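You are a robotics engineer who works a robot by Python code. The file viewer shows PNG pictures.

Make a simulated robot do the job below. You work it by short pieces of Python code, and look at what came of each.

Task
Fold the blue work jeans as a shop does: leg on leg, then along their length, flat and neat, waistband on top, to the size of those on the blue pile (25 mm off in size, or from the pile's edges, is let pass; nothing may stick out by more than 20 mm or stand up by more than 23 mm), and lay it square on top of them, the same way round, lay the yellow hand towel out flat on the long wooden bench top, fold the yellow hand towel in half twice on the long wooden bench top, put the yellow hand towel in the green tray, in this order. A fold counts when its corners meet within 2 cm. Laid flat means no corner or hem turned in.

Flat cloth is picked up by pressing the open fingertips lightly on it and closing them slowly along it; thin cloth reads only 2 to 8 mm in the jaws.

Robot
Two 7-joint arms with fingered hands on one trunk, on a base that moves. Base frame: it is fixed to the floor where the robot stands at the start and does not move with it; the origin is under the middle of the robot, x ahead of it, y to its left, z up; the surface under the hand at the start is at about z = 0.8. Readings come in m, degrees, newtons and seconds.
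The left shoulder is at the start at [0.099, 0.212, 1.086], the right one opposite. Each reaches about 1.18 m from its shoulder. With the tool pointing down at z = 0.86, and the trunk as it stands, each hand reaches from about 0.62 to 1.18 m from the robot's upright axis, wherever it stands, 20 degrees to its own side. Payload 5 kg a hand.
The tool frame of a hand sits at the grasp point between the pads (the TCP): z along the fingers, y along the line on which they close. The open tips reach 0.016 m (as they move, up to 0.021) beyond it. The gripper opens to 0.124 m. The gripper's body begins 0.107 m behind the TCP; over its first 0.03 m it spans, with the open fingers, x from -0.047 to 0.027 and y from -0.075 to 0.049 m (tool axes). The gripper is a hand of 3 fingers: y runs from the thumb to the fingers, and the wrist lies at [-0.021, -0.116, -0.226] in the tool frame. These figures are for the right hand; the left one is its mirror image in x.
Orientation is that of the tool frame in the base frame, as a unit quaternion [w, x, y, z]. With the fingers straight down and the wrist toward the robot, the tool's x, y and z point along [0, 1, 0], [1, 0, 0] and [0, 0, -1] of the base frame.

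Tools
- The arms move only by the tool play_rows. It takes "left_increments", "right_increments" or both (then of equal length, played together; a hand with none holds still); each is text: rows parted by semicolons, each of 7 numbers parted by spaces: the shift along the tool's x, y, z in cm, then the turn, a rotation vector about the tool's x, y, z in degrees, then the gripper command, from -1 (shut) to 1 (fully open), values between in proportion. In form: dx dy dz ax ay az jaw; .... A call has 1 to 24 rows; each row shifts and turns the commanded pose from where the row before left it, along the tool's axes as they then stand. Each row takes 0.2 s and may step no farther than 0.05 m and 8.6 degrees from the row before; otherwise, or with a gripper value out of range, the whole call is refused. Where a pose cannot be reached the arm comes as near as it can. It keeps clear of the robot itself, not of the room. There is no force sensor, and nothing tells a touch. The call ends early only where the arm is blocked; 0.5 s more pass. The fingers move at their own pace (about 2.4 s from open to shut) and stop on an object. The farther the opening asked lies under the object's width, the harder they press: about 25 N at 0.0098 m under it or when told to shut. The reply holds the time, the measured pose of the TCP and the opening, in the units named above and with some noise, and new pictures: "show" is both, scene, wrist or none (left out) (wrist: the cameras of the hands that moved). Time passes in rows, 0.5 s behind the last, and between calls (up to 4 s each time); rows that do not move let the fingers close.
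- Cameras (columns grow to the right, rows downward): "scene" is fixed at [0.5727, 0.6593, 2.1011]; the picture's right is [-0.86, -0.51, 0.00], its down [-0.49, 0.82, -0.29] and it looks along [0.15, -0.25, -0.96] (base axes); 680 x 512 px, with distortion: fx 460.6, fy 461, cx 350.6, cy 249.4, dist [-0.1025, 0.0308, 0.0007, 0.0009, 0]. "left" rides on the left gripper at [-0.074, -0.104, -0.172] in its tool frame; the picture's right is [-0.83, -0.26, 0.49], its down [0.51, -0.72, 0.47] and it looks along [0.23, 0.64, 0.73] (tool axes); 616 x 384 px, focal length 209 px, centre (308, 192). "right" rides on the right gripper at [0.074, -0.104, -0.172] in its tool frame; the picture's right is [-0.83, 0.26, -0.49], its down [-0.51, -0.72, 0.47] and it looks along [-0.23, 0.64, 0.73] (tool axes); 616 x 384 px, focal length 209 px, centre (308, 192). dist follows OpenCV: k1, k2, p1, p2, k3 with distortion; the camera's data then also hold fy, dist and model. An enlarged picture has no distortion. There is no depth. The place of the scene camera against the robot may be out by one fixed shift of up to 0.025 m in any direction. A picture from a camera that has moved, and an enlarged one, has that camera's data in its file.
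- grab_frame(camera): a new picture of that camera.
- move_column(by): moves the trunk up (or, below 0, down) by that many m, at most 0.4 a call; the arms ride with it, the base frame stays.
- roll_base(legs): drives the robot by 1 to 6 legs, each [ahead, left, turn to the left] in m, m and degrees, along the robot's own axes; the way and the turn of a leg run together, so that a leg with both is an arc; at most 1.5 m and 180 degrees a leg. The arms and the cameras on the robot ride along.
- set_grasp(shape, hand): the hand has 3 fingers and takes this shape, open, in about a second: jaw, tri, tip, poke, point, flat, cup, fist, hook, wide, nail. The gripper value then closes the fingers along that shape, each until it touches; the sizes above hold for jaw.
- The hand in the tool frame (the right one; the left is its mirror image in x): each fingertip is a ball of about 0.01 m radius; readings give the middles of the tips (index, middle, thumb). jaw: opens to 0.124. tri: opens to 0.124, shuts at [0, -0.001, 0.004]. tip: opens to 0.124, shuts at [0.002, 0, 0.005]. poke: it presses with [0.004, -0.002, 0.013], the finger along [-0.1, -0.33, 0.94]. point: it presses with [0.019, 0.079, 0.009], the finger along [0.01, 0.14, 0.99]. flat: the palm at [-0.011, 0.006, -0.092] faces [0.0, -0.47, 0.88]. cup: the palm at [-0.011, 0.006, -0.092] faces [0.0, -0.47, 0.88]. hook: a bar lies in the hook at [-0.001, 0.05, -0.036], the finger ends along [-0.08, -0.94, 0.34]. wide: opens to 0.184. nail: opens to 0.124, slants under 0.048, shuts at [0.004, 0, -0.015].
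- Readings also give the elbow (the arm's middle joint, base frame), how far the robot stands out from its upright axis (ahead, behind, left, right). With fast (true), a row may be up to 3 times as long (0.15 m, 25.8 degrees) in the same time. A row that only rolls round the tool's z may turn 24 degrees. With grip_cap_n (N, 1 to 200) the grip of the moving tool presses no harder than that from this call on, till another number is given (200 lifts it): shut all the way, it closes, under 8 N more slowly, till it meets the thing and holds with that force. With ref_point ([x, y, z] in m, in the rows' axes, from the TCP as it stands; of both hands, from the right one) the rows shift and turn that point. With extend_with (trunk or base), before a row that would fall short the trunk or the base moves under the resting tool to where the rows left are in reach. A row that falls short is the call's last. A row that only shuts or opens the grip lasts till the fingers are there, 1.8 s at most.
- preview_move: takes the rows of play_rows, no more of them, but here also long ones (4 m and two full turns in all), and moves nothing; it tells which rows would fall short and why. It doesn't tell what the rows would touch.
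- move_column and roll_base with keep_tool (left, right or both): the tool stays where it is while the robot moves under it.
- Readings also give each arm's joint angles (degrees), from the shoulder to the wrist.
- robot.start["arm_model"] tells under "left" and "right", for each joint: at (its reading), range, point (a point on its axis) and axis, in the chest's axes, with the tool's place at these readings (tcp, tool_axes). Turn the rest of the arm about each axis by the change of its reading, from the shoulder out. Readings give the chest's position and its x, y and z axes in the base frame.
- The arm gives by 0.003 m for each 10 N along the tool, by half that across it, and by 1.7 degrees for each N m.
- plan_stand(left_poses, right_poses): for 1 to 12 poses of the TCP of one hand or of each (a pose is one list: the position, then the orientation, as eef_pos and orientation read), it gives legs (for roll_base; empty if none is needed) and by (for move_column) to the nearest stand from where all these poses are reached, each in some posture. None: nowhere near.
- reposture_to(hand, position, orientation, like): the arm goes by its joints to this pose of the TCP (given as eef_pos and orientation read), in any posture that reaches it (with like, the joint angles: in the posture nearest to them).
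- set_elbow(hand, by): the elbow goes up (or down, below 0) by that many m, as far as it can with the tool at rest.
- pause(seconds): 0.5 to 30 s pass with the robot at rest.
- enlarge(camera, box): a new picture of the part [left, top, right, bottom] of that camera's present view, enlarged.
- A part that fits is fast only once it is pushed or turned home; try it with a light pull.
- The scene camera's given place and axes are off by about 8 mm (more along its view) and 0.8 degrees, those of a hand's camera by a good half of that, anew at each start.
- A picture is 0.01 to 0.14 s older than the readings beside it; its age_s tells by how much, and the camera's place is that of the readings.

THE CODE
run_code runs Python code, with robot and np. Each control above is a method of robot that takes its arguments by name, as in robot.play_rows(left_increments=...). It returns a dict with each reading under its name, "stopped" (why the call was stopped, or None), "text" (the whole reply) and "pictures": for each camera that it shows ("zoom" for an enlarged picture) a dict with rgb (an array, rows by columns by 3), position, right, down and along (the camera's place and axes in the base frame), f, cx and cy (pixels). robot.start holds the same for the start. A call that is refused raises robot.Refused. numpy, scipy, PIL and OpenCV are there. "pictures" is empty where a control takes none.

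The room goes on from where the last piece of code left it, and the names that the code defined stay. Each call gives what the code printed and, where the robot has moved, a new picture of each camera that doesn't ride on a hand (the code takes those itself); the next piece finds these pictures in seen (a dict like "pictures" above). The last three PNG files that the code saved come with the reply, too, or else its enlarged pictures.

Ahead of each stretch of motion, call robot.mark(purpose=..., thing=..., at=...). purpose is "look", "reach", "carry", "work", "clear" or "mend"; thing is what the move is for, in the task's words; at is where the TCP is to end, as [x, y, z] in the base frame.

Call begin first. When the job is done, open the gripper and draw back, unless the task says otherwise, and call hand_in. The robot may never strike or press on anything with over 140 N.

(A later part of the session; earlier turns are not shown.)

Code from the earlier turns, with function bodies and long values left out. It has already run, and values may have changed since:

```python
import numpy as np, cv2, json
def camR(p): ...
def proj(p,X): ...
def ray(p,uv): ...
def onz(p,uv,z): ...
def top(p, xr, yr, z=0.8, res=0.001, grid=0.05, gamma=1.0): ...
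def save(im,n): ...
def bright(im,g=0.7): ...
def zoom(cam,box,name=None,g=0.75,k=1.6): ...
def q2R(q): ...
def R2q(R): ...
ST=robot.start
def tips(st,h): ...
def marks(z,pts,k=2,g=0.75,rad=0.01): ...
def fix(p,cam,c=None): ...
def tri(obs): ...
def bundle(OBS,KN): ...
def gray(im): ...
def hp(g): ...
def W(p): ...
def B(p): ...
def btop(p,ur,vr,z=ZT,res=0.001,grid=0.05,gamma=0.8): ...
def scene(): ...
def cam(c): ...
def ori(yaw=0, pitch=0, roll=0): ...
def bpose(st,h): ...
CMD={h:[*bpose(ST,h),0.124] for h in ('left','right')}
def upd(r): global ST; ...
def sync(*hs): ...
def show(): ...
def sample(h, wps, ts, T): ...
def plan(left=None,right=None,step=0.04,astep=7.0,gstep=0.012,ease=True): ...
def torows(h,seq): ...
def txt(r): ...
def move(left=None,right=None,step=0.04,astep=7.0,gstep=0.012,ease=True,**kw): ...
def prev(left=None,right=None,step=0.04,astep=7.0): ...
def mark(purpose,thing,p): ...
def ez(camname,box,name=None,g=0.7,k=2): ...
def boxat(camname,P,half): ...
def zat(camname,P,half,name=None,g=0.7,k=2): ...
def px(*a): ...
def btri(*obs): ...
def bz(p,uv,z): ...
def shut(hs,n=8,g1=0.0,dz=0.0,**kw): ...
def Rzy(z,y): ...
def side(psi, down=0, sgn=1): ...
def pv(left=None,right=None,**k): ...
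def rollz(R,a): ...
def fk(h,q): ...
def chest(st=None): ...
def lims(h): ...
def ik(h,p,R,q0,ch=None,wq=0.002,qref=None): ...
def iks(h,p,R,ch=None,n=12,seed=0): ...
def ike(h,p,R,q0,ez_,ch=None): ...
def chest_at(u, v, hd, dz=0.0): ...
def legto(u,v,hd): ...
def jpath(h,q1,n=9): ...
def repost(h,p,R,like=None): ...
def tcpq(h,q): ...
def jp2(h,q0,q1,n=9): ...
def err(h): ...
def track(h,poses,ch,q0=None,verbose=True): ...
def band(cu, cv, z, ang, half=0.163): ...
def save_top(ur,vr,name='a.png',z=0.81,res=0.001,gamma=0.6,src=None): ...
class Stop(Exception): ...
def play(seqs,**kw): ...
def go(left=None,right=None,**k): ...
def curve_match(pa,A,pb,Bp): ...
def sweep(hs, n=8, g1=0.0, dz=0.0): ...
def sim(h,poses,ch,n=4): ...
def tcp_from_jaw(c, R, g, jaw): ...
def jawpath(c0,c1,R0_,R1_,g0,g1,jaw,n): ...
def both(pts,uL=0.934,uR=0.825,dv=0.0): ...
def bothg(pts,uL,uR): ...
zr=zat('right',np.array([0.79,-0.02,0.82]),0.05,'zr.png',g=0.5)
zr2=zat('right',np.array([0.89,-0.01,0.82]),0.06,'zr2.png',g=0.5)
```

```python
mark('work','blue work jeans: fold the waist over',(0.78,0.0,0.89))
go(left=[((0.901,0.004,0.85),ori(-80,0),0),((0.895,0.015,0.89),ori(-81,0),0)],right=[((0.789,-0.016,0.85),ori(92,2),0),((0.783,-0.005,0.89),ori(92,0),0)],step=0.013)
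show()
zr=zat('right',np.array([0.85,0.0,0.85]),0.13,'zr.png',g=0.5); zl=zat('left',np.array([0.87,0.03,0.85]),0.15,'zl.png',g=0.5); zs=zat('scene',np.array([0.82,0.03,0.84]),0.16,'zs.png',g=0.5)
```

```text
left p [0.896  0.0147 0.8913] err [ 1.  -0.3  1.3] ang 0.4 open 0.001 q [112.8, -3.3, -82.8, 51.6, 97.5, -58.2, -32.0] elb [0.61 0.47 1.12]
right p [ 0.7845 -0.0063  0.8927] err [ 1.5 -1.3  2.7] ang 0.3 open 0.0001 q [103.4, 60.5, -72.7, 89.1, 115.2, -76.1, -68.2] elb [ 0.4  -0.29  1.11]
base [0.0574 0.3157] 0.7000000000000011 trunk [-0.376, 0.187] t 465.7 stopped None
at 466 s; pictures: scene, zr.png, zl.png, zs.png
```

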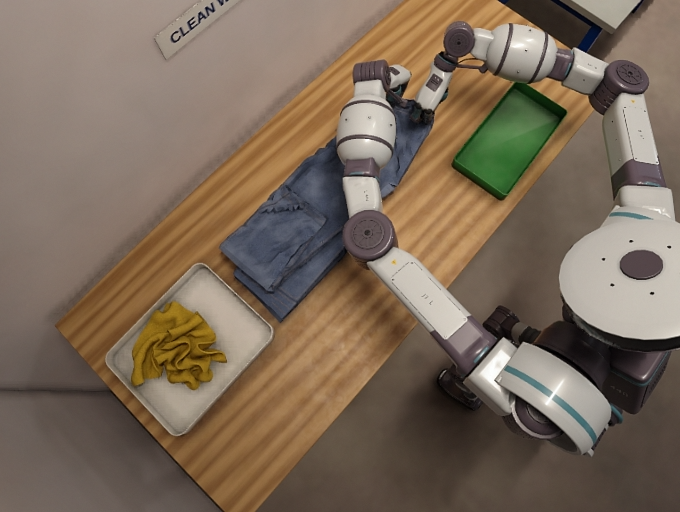

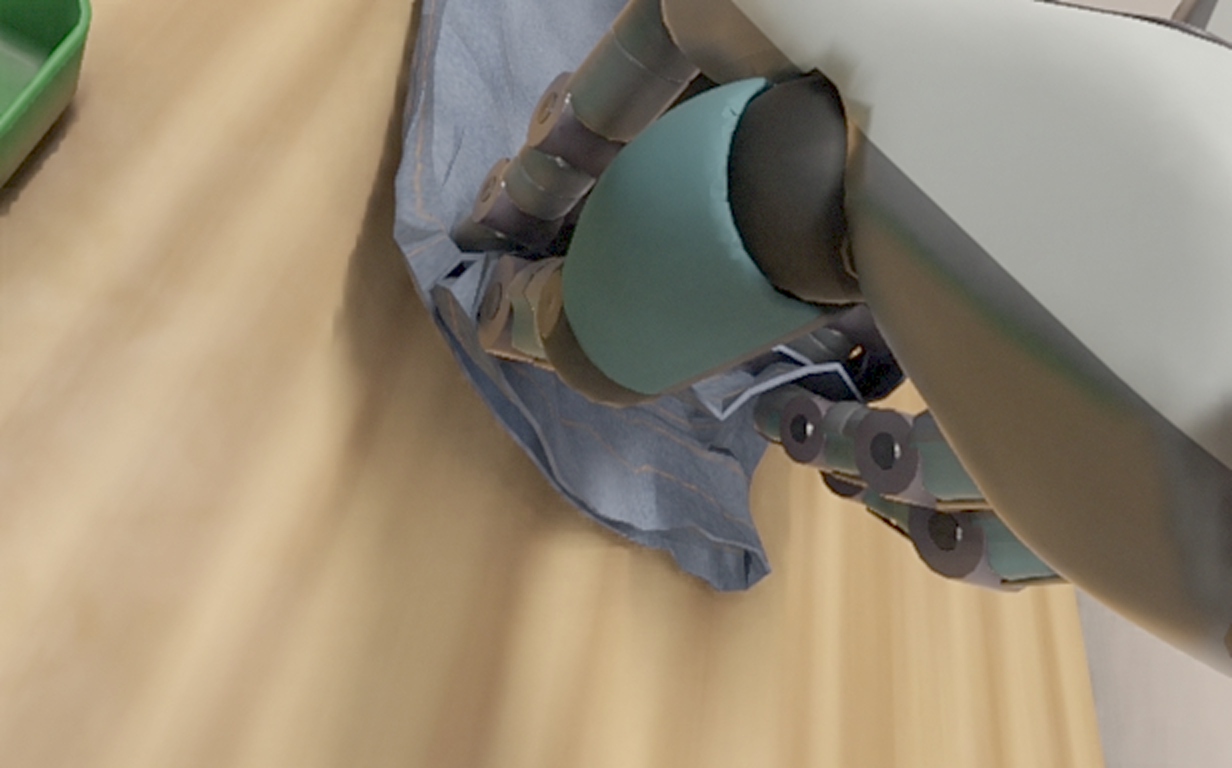

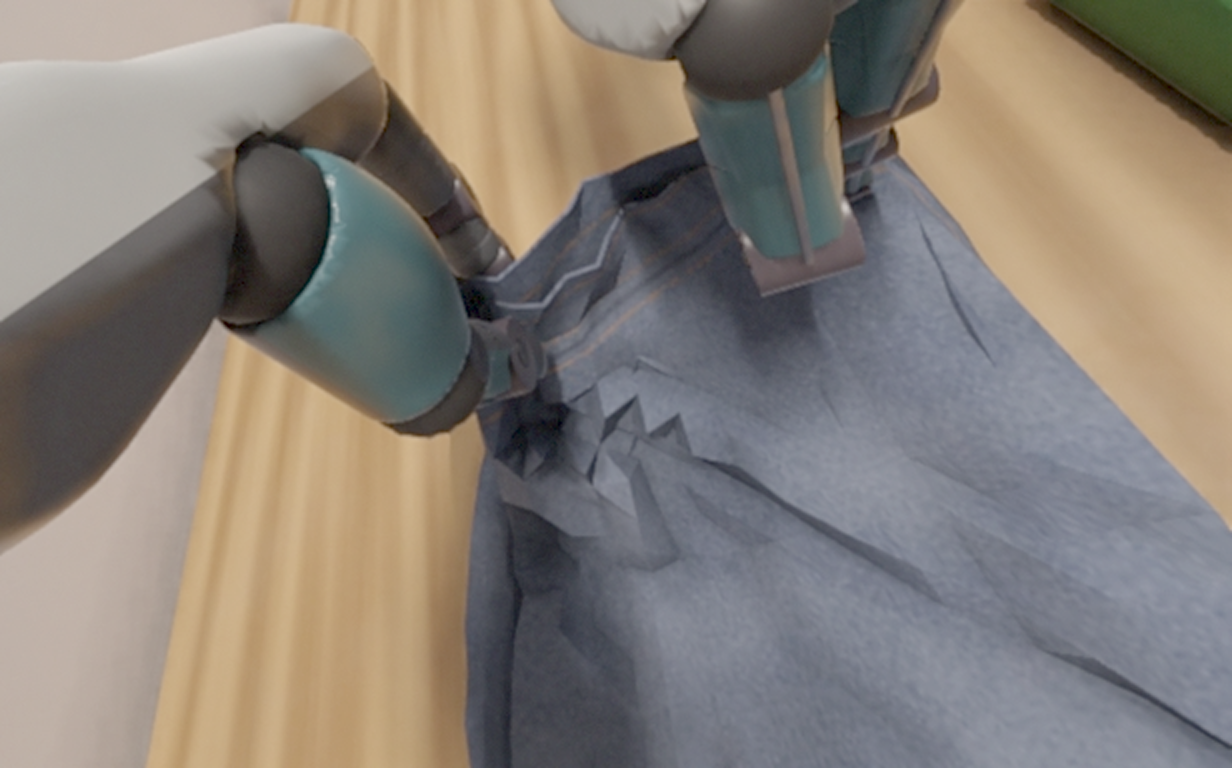

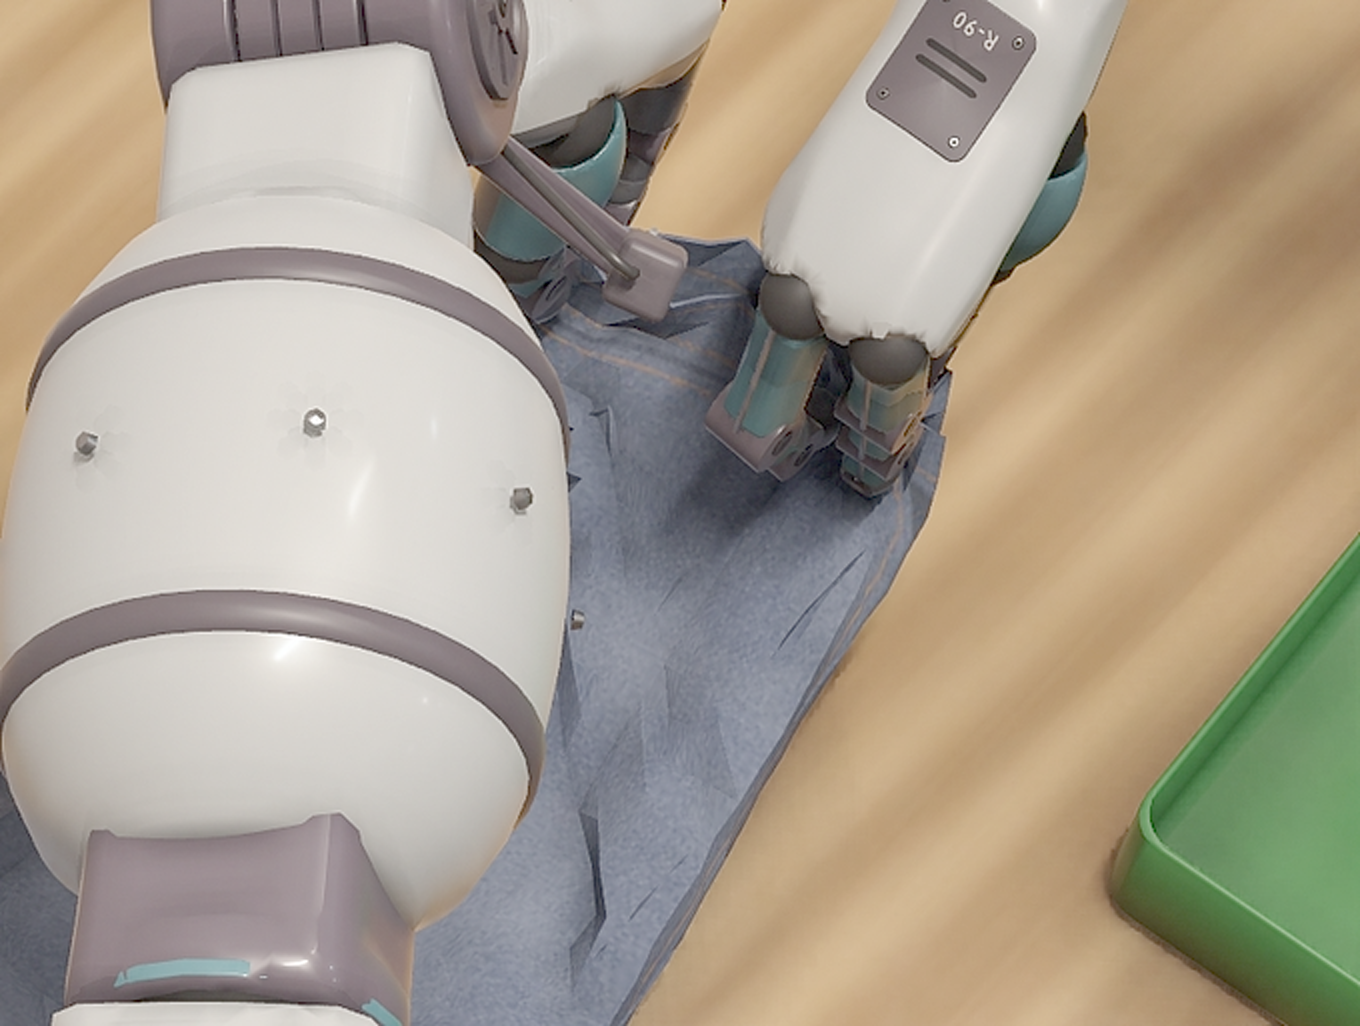

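```python
zr=zat('right',np.array([0.88,-0.02,0.82]),0.075,'zr.png',g=0.5)
```

```text
at 466 s; pictures: zr.png
```

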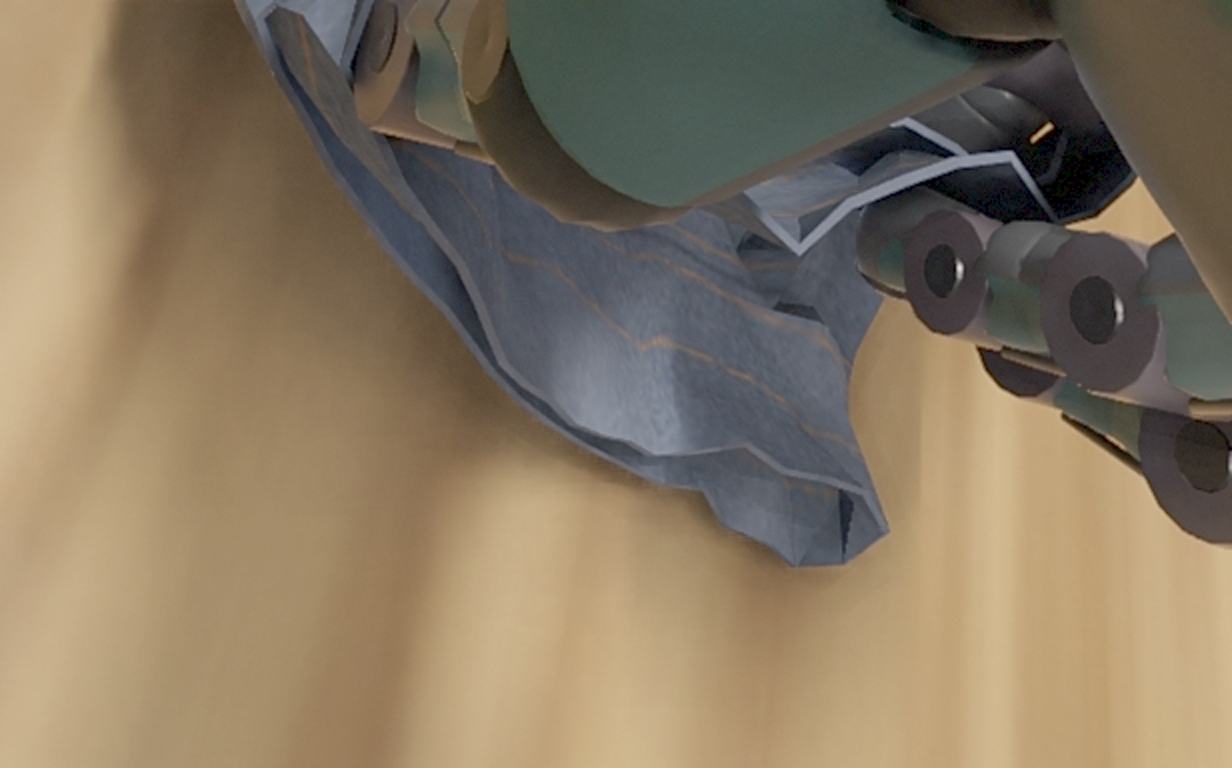

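```python
for n,p,z in [('B',(888,532),0.818),('B',(888,532),0.808),('low',(845,563),0.804),('low',(793,566),0.804),('low',(725,525),0.804),('low',(665,483),0.804),('low',(590,448),0.804),('up',(855,488),0.818),('up',(750,447),0.816),('up',(650,453),0.81),('seam',(850,380),0.81),('seam',(882,300),0.806)]: print(n,p,bz(zr,p,z).round(3))
print([B(t).round(4) for t in tips(ST,'left')])
```

```text
B (888, 532) [ 0.953 -0.019  0.818]
B (888, 532) [ 0.962 -0.016  0.808]
low (845, 563) [ 0.955 -0.024  0.804]
low (793, 566) [ 0.941 -0.03   0.804]
low (725, 525) [ 0.922 -0.029  0.804]
low (665, 483) [ 0.906 -0.027  0.804]
low (590, 448) [ 0.887 -0.028  0.804]
up (855, 488) [ 0.943 -0.015  0.818]
up (750, 447) [ 0.916 -0.017  0.816]
up (650, 453) [ 0.897 -0.025  0.81 ]
seam (850, 380) [0.947 0.009 0.81 ]
seam (882, 300) [0.959 0.033 0.806]
[array([0.8929, 0.0037, 0.8855]), array([0.9119, 0.0107, 0.8869]), array([0.8948, 0.0238, 0.8895])]
at 466 s; pictures: none, as the robot has not moved
```

```python
def pose2(T,F,g=None):
    T=np.array(T,float); F=np.array(F,float); d=F-T; d[2]+=0.002
    yaw=np.degrees(np.arctan2(d[1],d[0])); pitch=np.degrees(np.arctan2(d[2],np.hypot(d[0],d[1]))); R=ori(yaw,pitch)
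    gg=np.linalg.norm(d)-0.021
    return ((T+F)/2-R[:,2]*0.004,R,max(gg,0) if g is None else g)
hd=np.array([np.cos(np.radians(-83)),np.sin(np.radians(-83)),0])
T=np.array([0.903,0.029,0.8225])
def FT(dist,z): F=T+hd*dist; F[2]=z; return F
mark('mend','blue work jeans: take the bottom half of the waist into the left grip',pose2(T,FT(0.03,0.812))[0])
p0=pose2(T,FT(0.022,0.8215),0)
go(left=[((0.903,0.018,0.85),ori(-83,0),0),p0],right=[((0.79,-0.008,0.865),ori(92,0),0),((0.794,-0.01,0.848),ori(92,0),0)],step=0.015)
move(left=[pose2(T,FT(0.05,0.826)),pose2(T,FT(0.078,0.824)),pose2(T,FT(0.078,0.8115))],gstep=0.009,astep=4)
show(); print([B(t).round(4) for t in tips(ST,'left')])
zr=zat('right',np.array([0.88,-0.02,0.82]),0.075,'zr.png',g=0.5); zl=zat('left',np.array([0.89,-0.0,0.825]),0.10,'zl.png',g=0.5)
```

```text
left p [ 0.9093 -0.0109  0.8219] err [ 1.4 -0.8  0.9] ang 0.2 open 0.0556 q [110.2, -16.2, -83.9, 28.7, 97.9, -62.2, -44.6] elb [0.58 0.36 1.1 ]
right p [ 0.7933 -0.0105  0.85  ] err [-0.7 -0.5  2. ] ang 0.3 open 0.0001 q [100.8, 59.0, -73.9, 85.8, 114.7, -74.0, -71.7] elb [ 0.41 -0.28  1.1 ]
base [0.0574 0.3157] 0.7000000000000011 trunk [-0.376, 0.187] t 470.1 stopped None
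[array([ 0.9044, -0.048 ,  0.8123]), array([ 0.9285, -0.0461,  0.8127]), array([0.9049, 0.0282, 0.8225])]
at 471 s; pictures: scene, zr.png, zl.png
```

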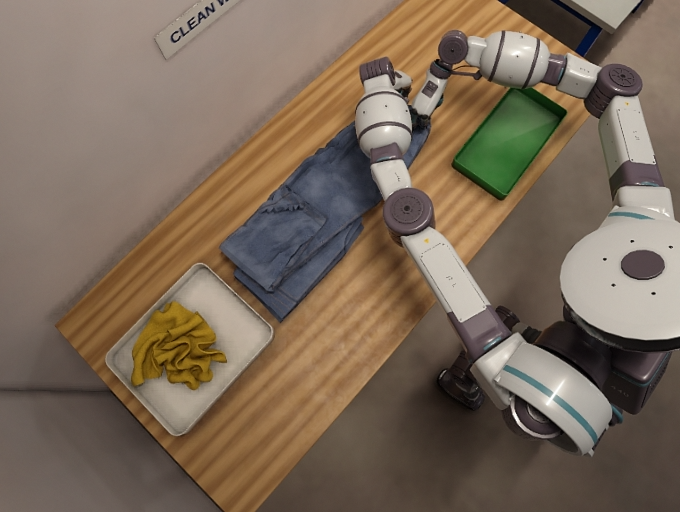

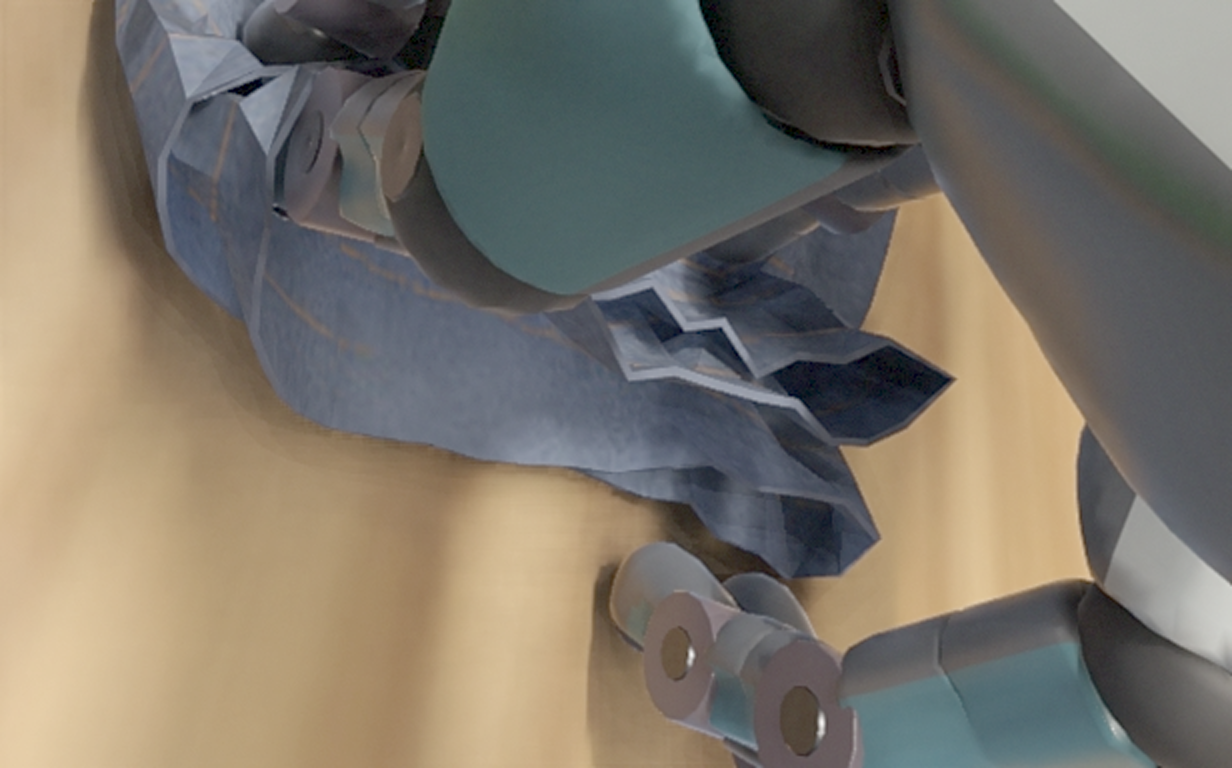

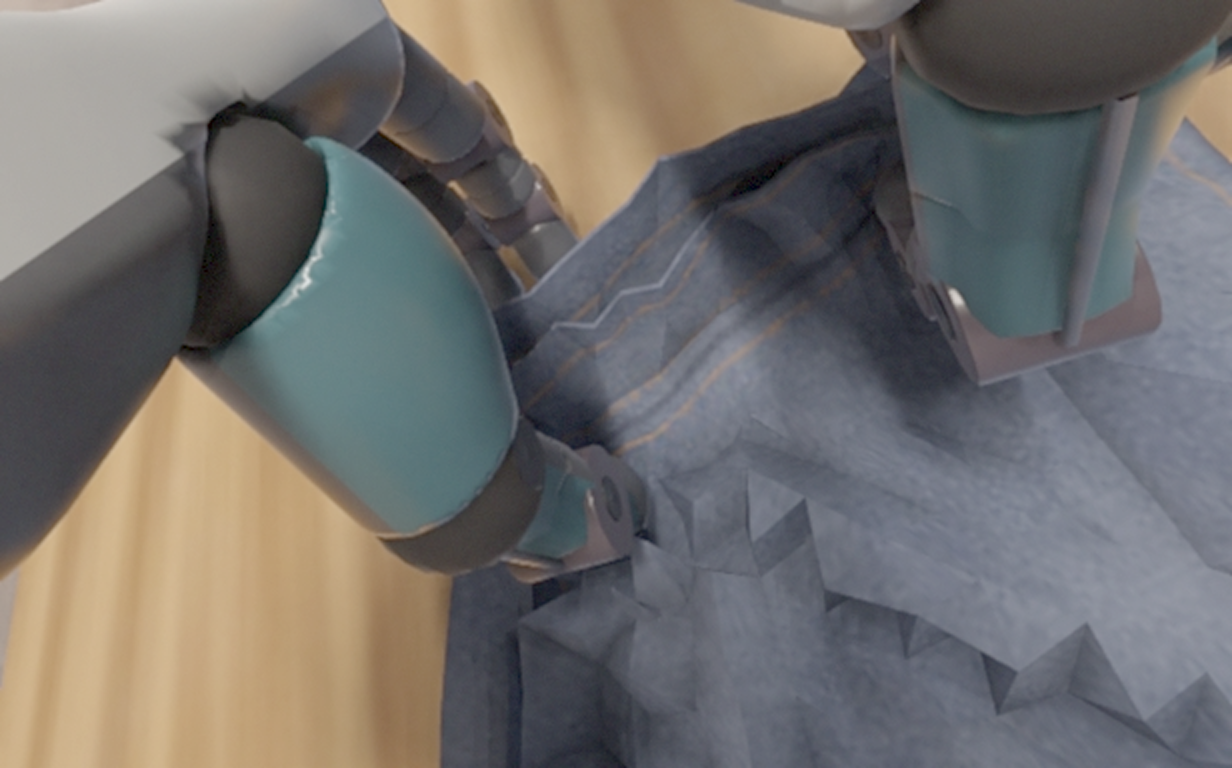

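```python
w=[pose2(T,FT(d,0.8098)) for d in (0.07,0.06,0.05,0.04)]
pe=pose2(T,FT(0.031,0.8105)); w+=[pe,(pe[0],pe[1],0.0)]
print(pv(left=w,step=0.004))
t=plan(left=w,step=0.004,astep=3,gstep=0.0065,ease=False); print(len(t['left']))
play(t)
show(); print([B(t).round(4) for t in tips(ST,'left')])
zr=zat('right',np.array([0.88,-0.0,0.82]),0.075,'zr.png',g=0.5); zl=zat('left',np.array([0.89,-0.0,0.825]),0.10,'zl.png',g=0.5)
```

```text
8 rows: every row is in reach
9
left p [0.9053 0.0116 0.8214] err [ 0.2 -0.8  1.1] ang 0.4 open 0.0 q [112.7, -23.2, -88.6, 16.8, 97.0, -69.9, -46.3] elb [0.56 0.31 1.12]
right p [ 0.7934 -0.0103  0.8501] err [-0.6 -0.3  2.1] ang 0.3 open 0.0001 q [100.9, 59.0, -73.9, 85.9, 114.7, -74.1, -71.6] elb [ 0.41 -0.28  1.1 ]
base [0.0574 0.3157] 0.7000000000000011 trunk [-0.376, 0.187] t 473.1 stopped None
[array([0.8987, 0.0028, 0.8124]), array([0.9217, 0.0067, 0.8131]), array([0.9035, 0.0268, 0.8209])]
at 474 s; pictures: scene, zr.png, zl.png
```

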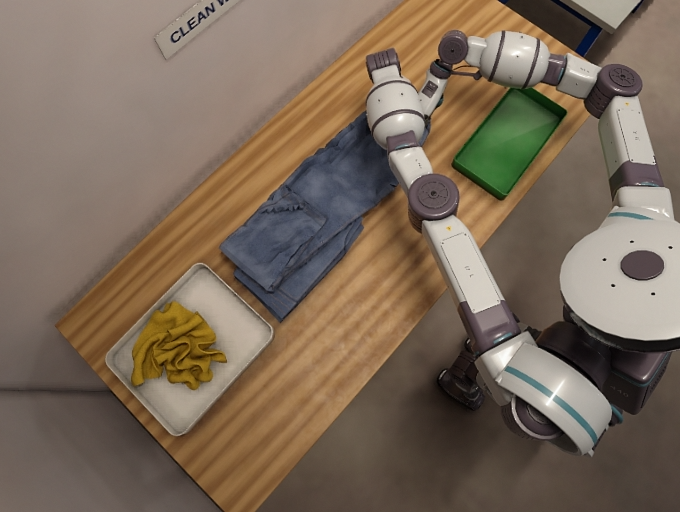

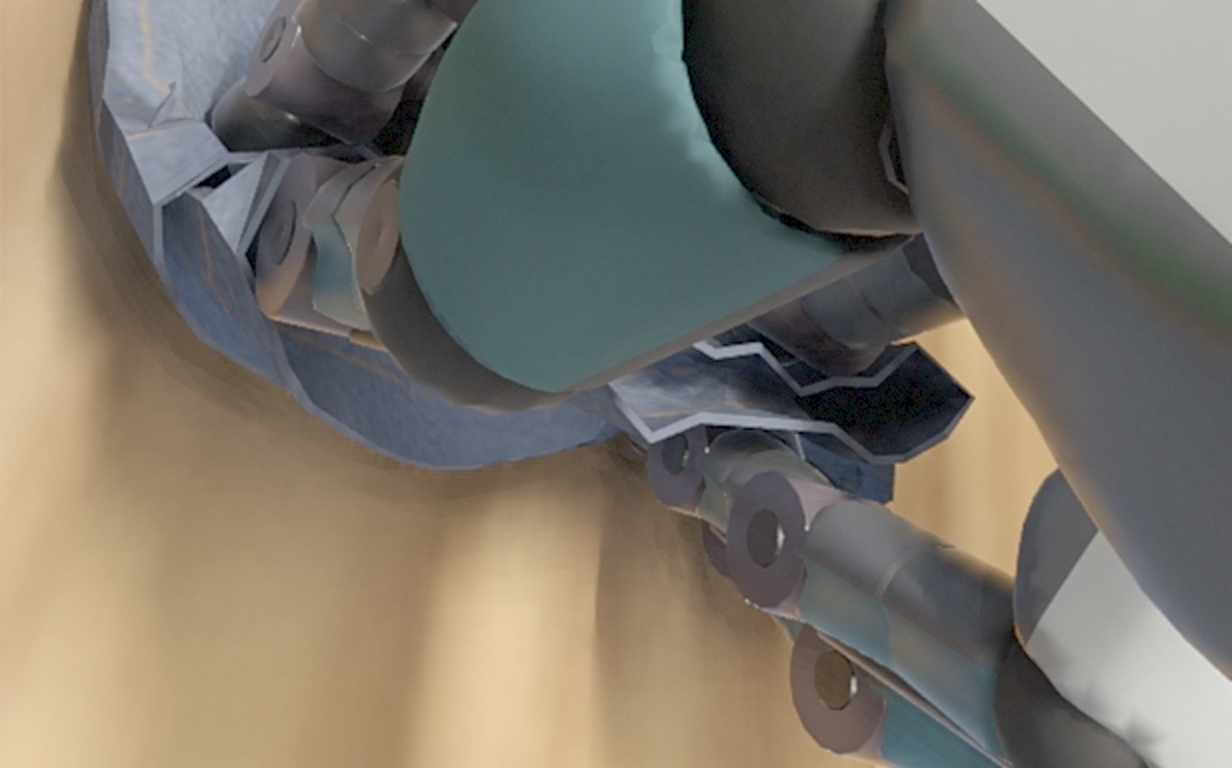

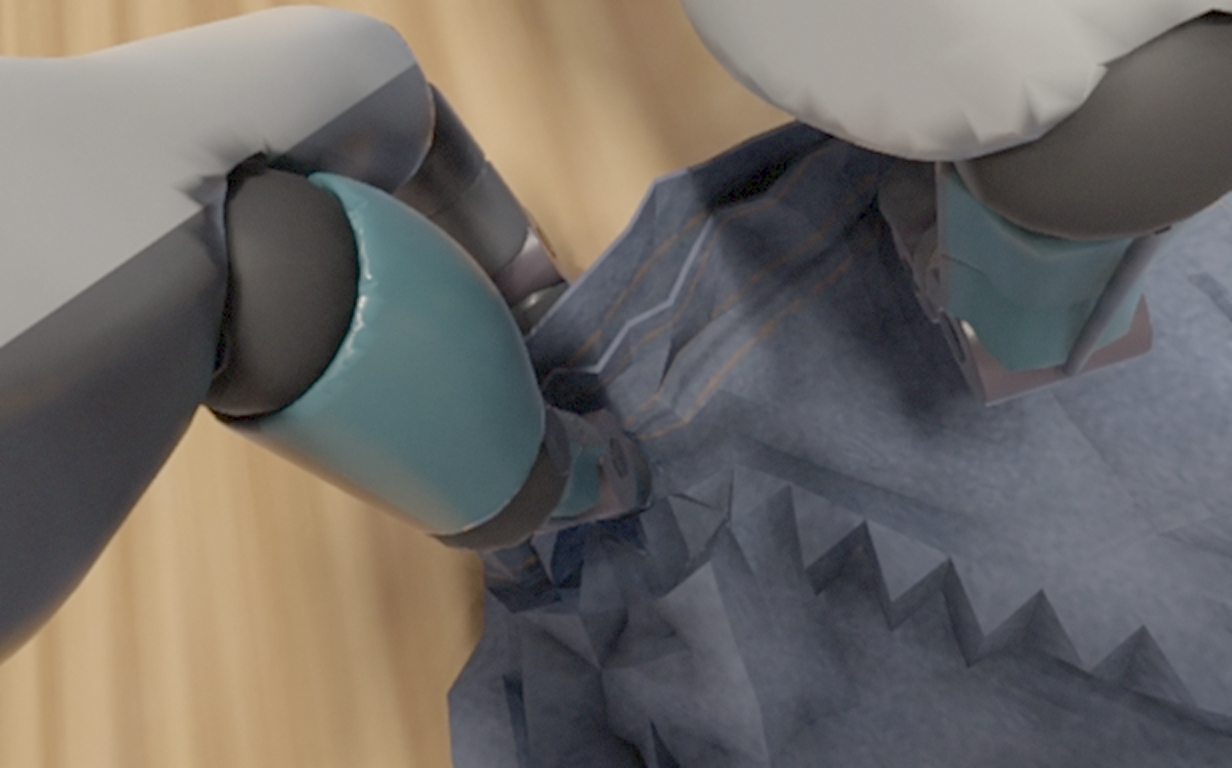

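```python
mark('work','blue work jeans: fold the waist over',(0.775,0.03,0.92))
go(left=[((0.904,0.018,0.86),ori(-83,-14),0),((0.895,0.04,0.92),ori(-84,-8),0)],right=[((0.792,-0.003,0.872),ori(92,3),0),((0.78,0.025,0.92),ori(91,6),0)],step=0.015)
show()
zr=zat('right',np.array([0.85,0.03,0.88]),0.13,'zr.png',g=0.5); zl=zat('left',np.array([0.87,0.06,0.88]),0.16,'zl.png',g=0.5)
```

```text
left p [0.8957 0.038  0.9207] err [ 0.7 -2.   0.7] ang 0.2 open 0.0 q [118.1, -5.3, -85.9, 47.7, 100.8, -66.7, -34.8] elb [0.61 0.45 1.16]
right p [0.78   0.0248 0.9209] err [-0.  -0.2  0.9] ang 0.4 open 0.0001 q [104.3, 60.6, -71.7, 90.6, 120.4, -74.3, -66.5] elb [ 0.4  -0.29  1.11]
base [0.0574 0.3156] 0.7000000000000011 trunk [-0.376, 0.187] t 476.1 stopped None
at 477 s; pictures: scene, zr.png, zl.png
```

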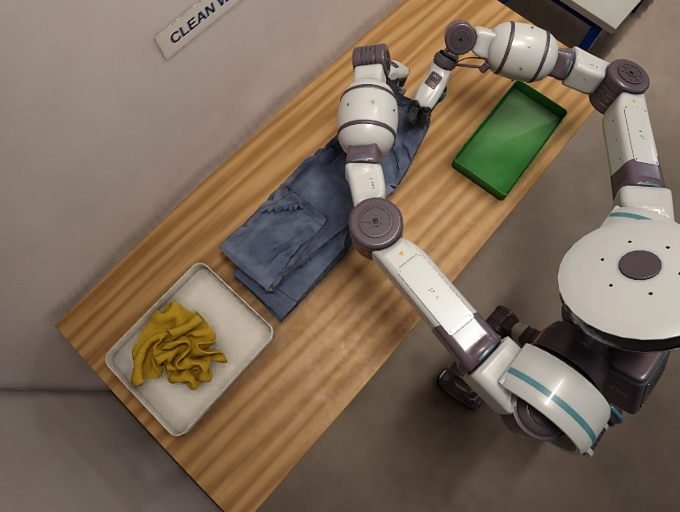

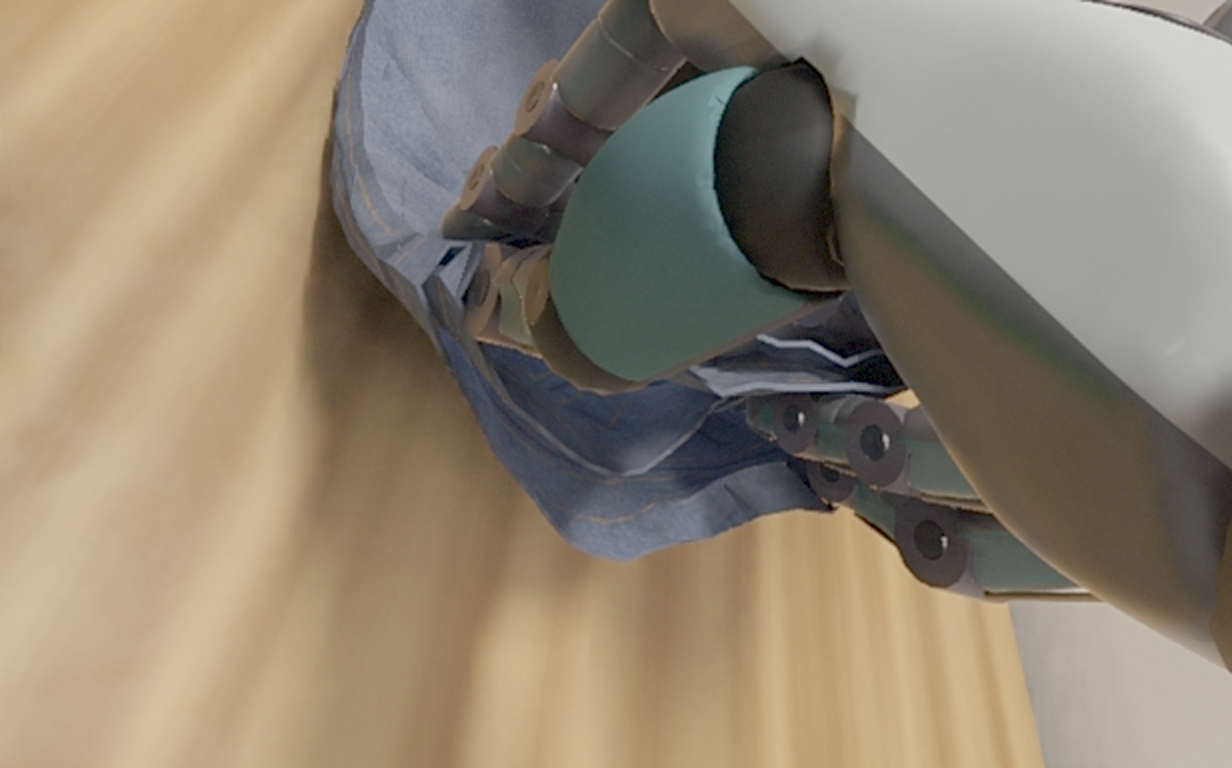

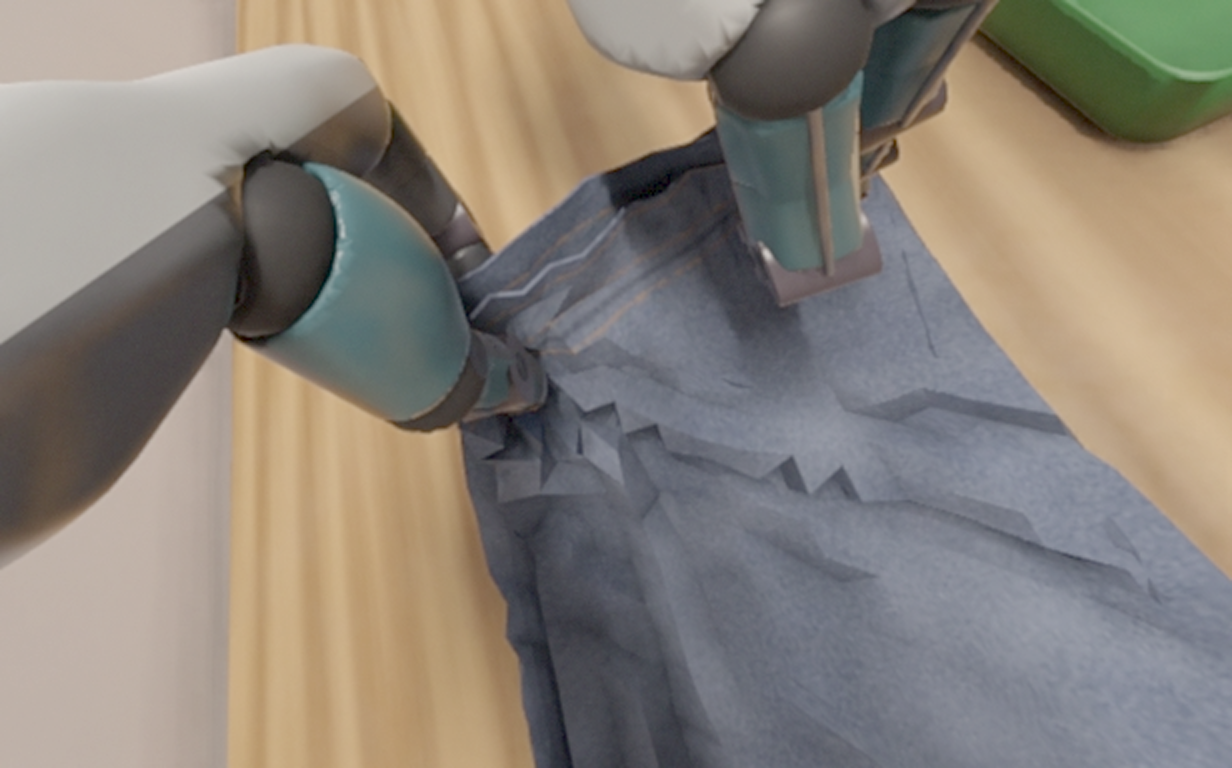

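```python
arc=[(0.075,1.03,-5),(0.165,1.135,-2),(0.29,1.195,3),(0.42,1.19,9),(0.54,1.13,16),(0.62,1.04,21)]
us=np.linspace(0.77,0.737,len(arc))
Lw=[((u+0.117,v+0.008,z),ori(-85,a),0) for (v,z,a),u in zip(arc,us)]
Rw=[((u,v-0.004,z),ori(88-8*i/5,-a),0) for i,((v,z,a),u) in enumerate(zip(arc,us))]
print(pv(left=Lw+[((0.853,0.678,0.92),ori(-85,24),0)],right=Rw+[((0.736,0.672,0.905),ori(80,-22),0)]))
mark('work','blue work jeans: fold the waist over',(0.736,0.672,0.905))
go(left=Lw,right=Rw,step=0.03)
show()
zr=zat('right',CMD['right'][0],1,'zr.png'); zl=zat('left',CMD['left'][0],1,'zl.png'); zs=zat('scene',np.array([0.83,0.5,0.88]),0.25,'zs.png')
```

```text
25 rows: every row is in reach
left p [0.8538 0.6257 1.0425] err [-0.2 -2.3  2.5] ang 0.2 open 0.0 q [105.3, 54.3, -59.8, 74.7, 129.7, -80.2, -66.9] elb [0.43 0.9  1.11]
right p [0.7369 0.6172 1.0415] err [-0.1  1.2  1.5] ang 0.3 open 0.0001 q [130.6, -3.0, -88.4, 71.8, 99.8, -78.1, -4.7] elb [0.61 0.17 1.26]
base [0.0574 0.3157] 0.7000000000000011 trunk [-0.376, 0.187] t 483.6 stopped None
at 484 s; pictures: scene, zr.png, zl.png, zs.png
```

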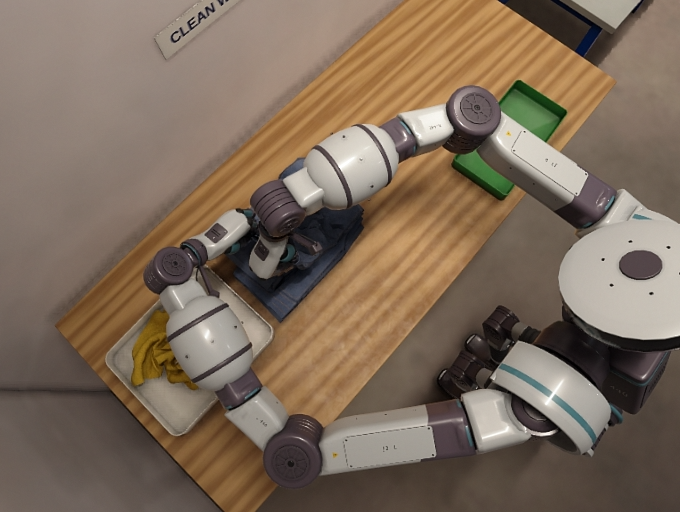

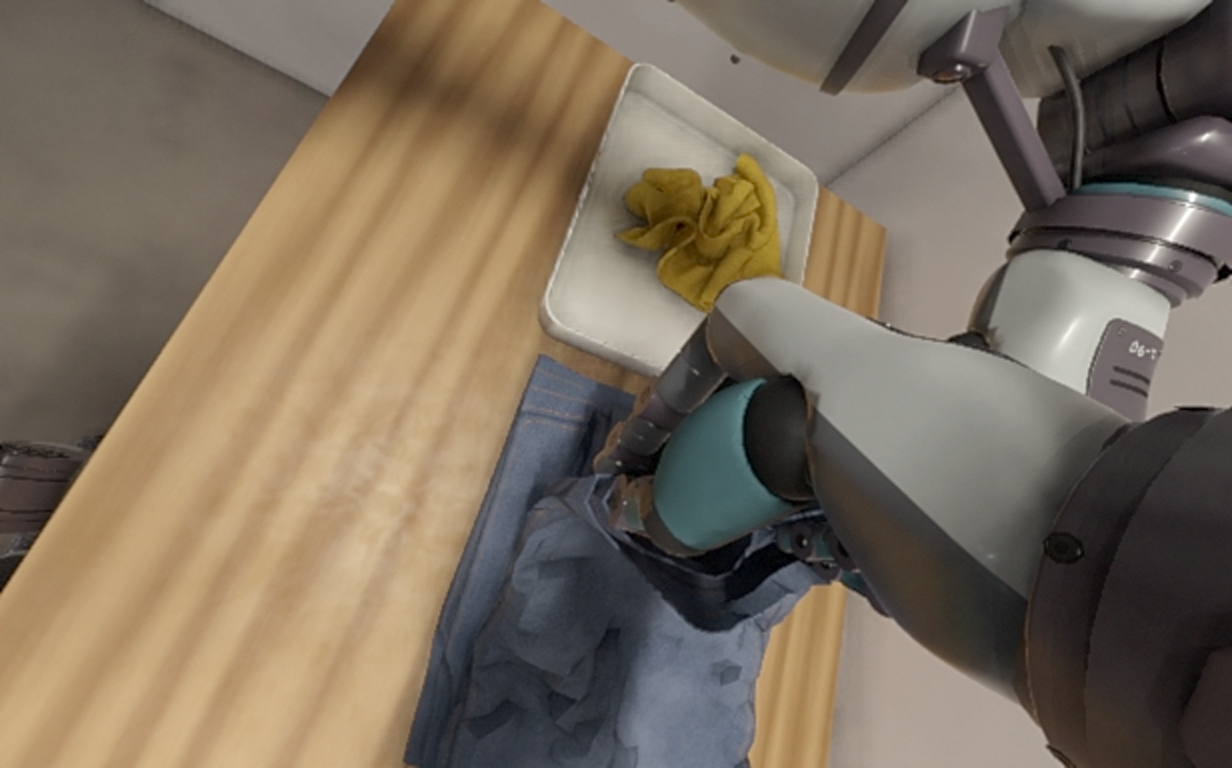

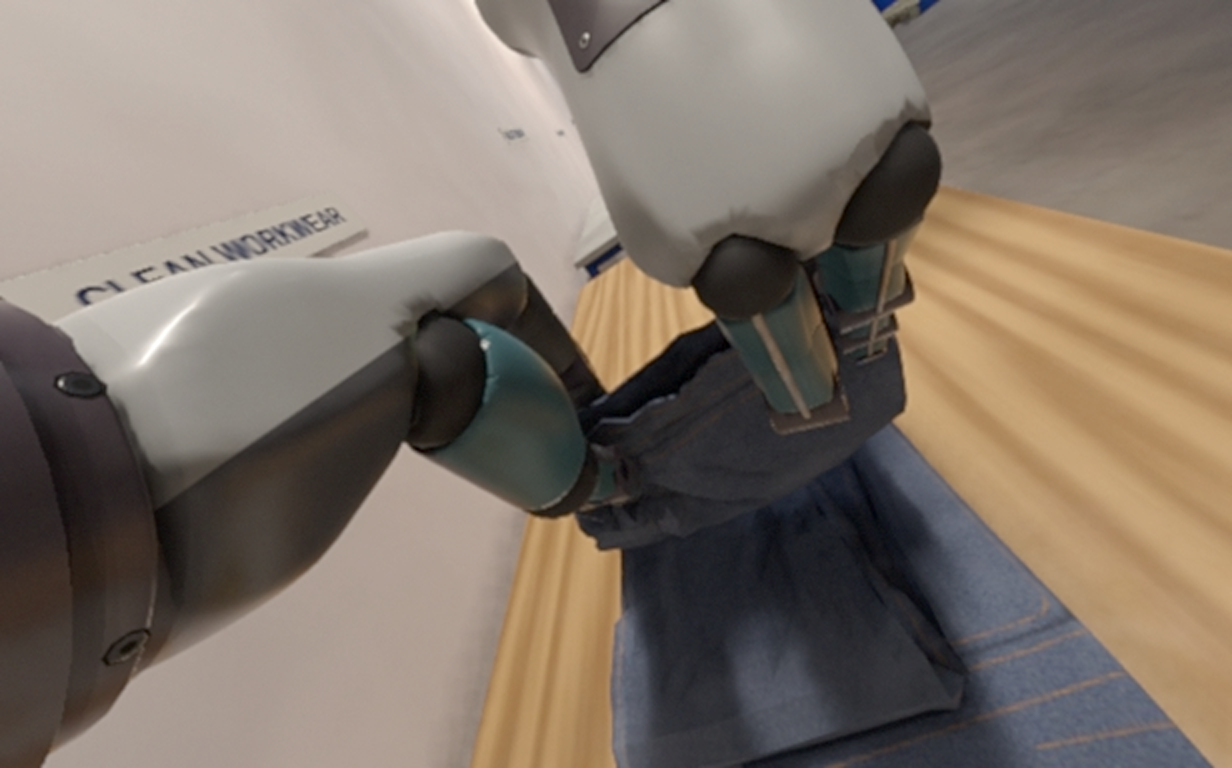

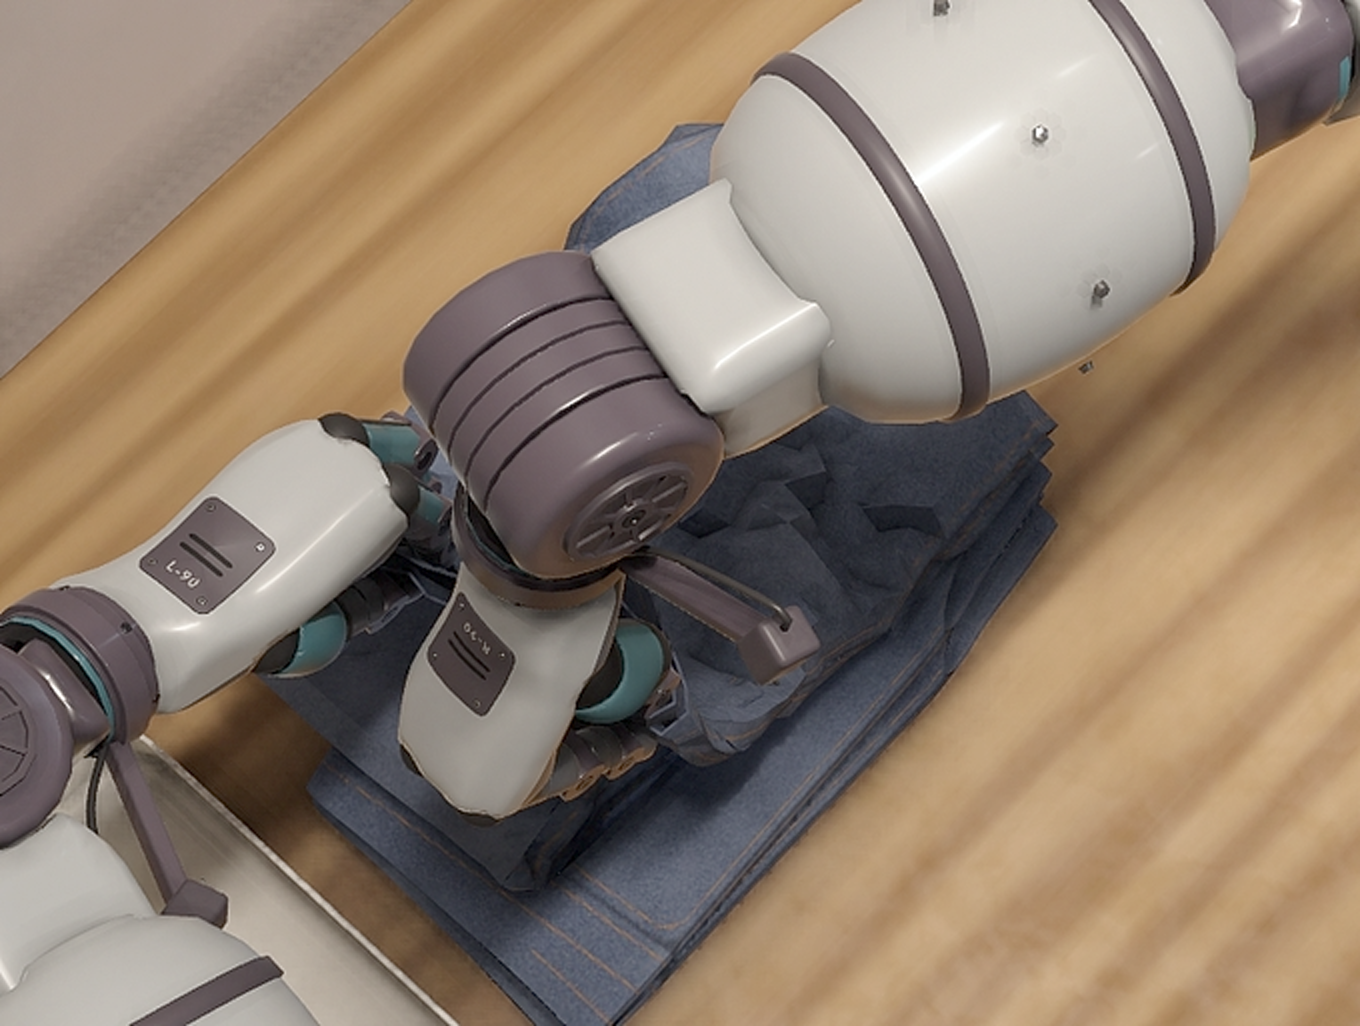

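```python
import inspect
show()
```

```text
left p [0.8538 0.6257 1.0425] err [-0.2 -2.3  2.5] ang 0.2 open 0.0 q [105.3, 54.3, -59.8, 74.7, 129.7, -80.2, -66.9] elb [0.43 0.9  1.11]
right p [0.7369 0.6172 1.0415] err [-0.1  1.2  1.5] ang 0.3 open 0.0001 q [130.6, -3.0, -88.4, 71.8, 99.8, -78.1, -4.7] elb [0.61 0.17 1.26]
base [0.0574 0.3157] 0.7000000000000011 trunk [-0.376, 0.187] t 483.6 stopped None
at 484 s; pictures: none, as the robot has not moved
```

```python
sc=scene()
save_top((0.55,1.15),(0.2,1.0),'a.png',z=0.87)
l=cam('left'); r=cam('right')
def gam(im,g=0.7): return (255*(im/255.)**g).astype(np.uint8)
import cv2
save(cv2.resize(gam(l['rgb']),None,fx=2,fy=2,interpolation=cv2.INTER_CUBIC),'b.png')
save(cv2.resize(gam(r['rgb']),None,fx=2,fy=2,interpolation=cv2.INTER_CUBIC),'c.png')
```

```text
at 484 s; pictures: a.png, b.png, c.png
```

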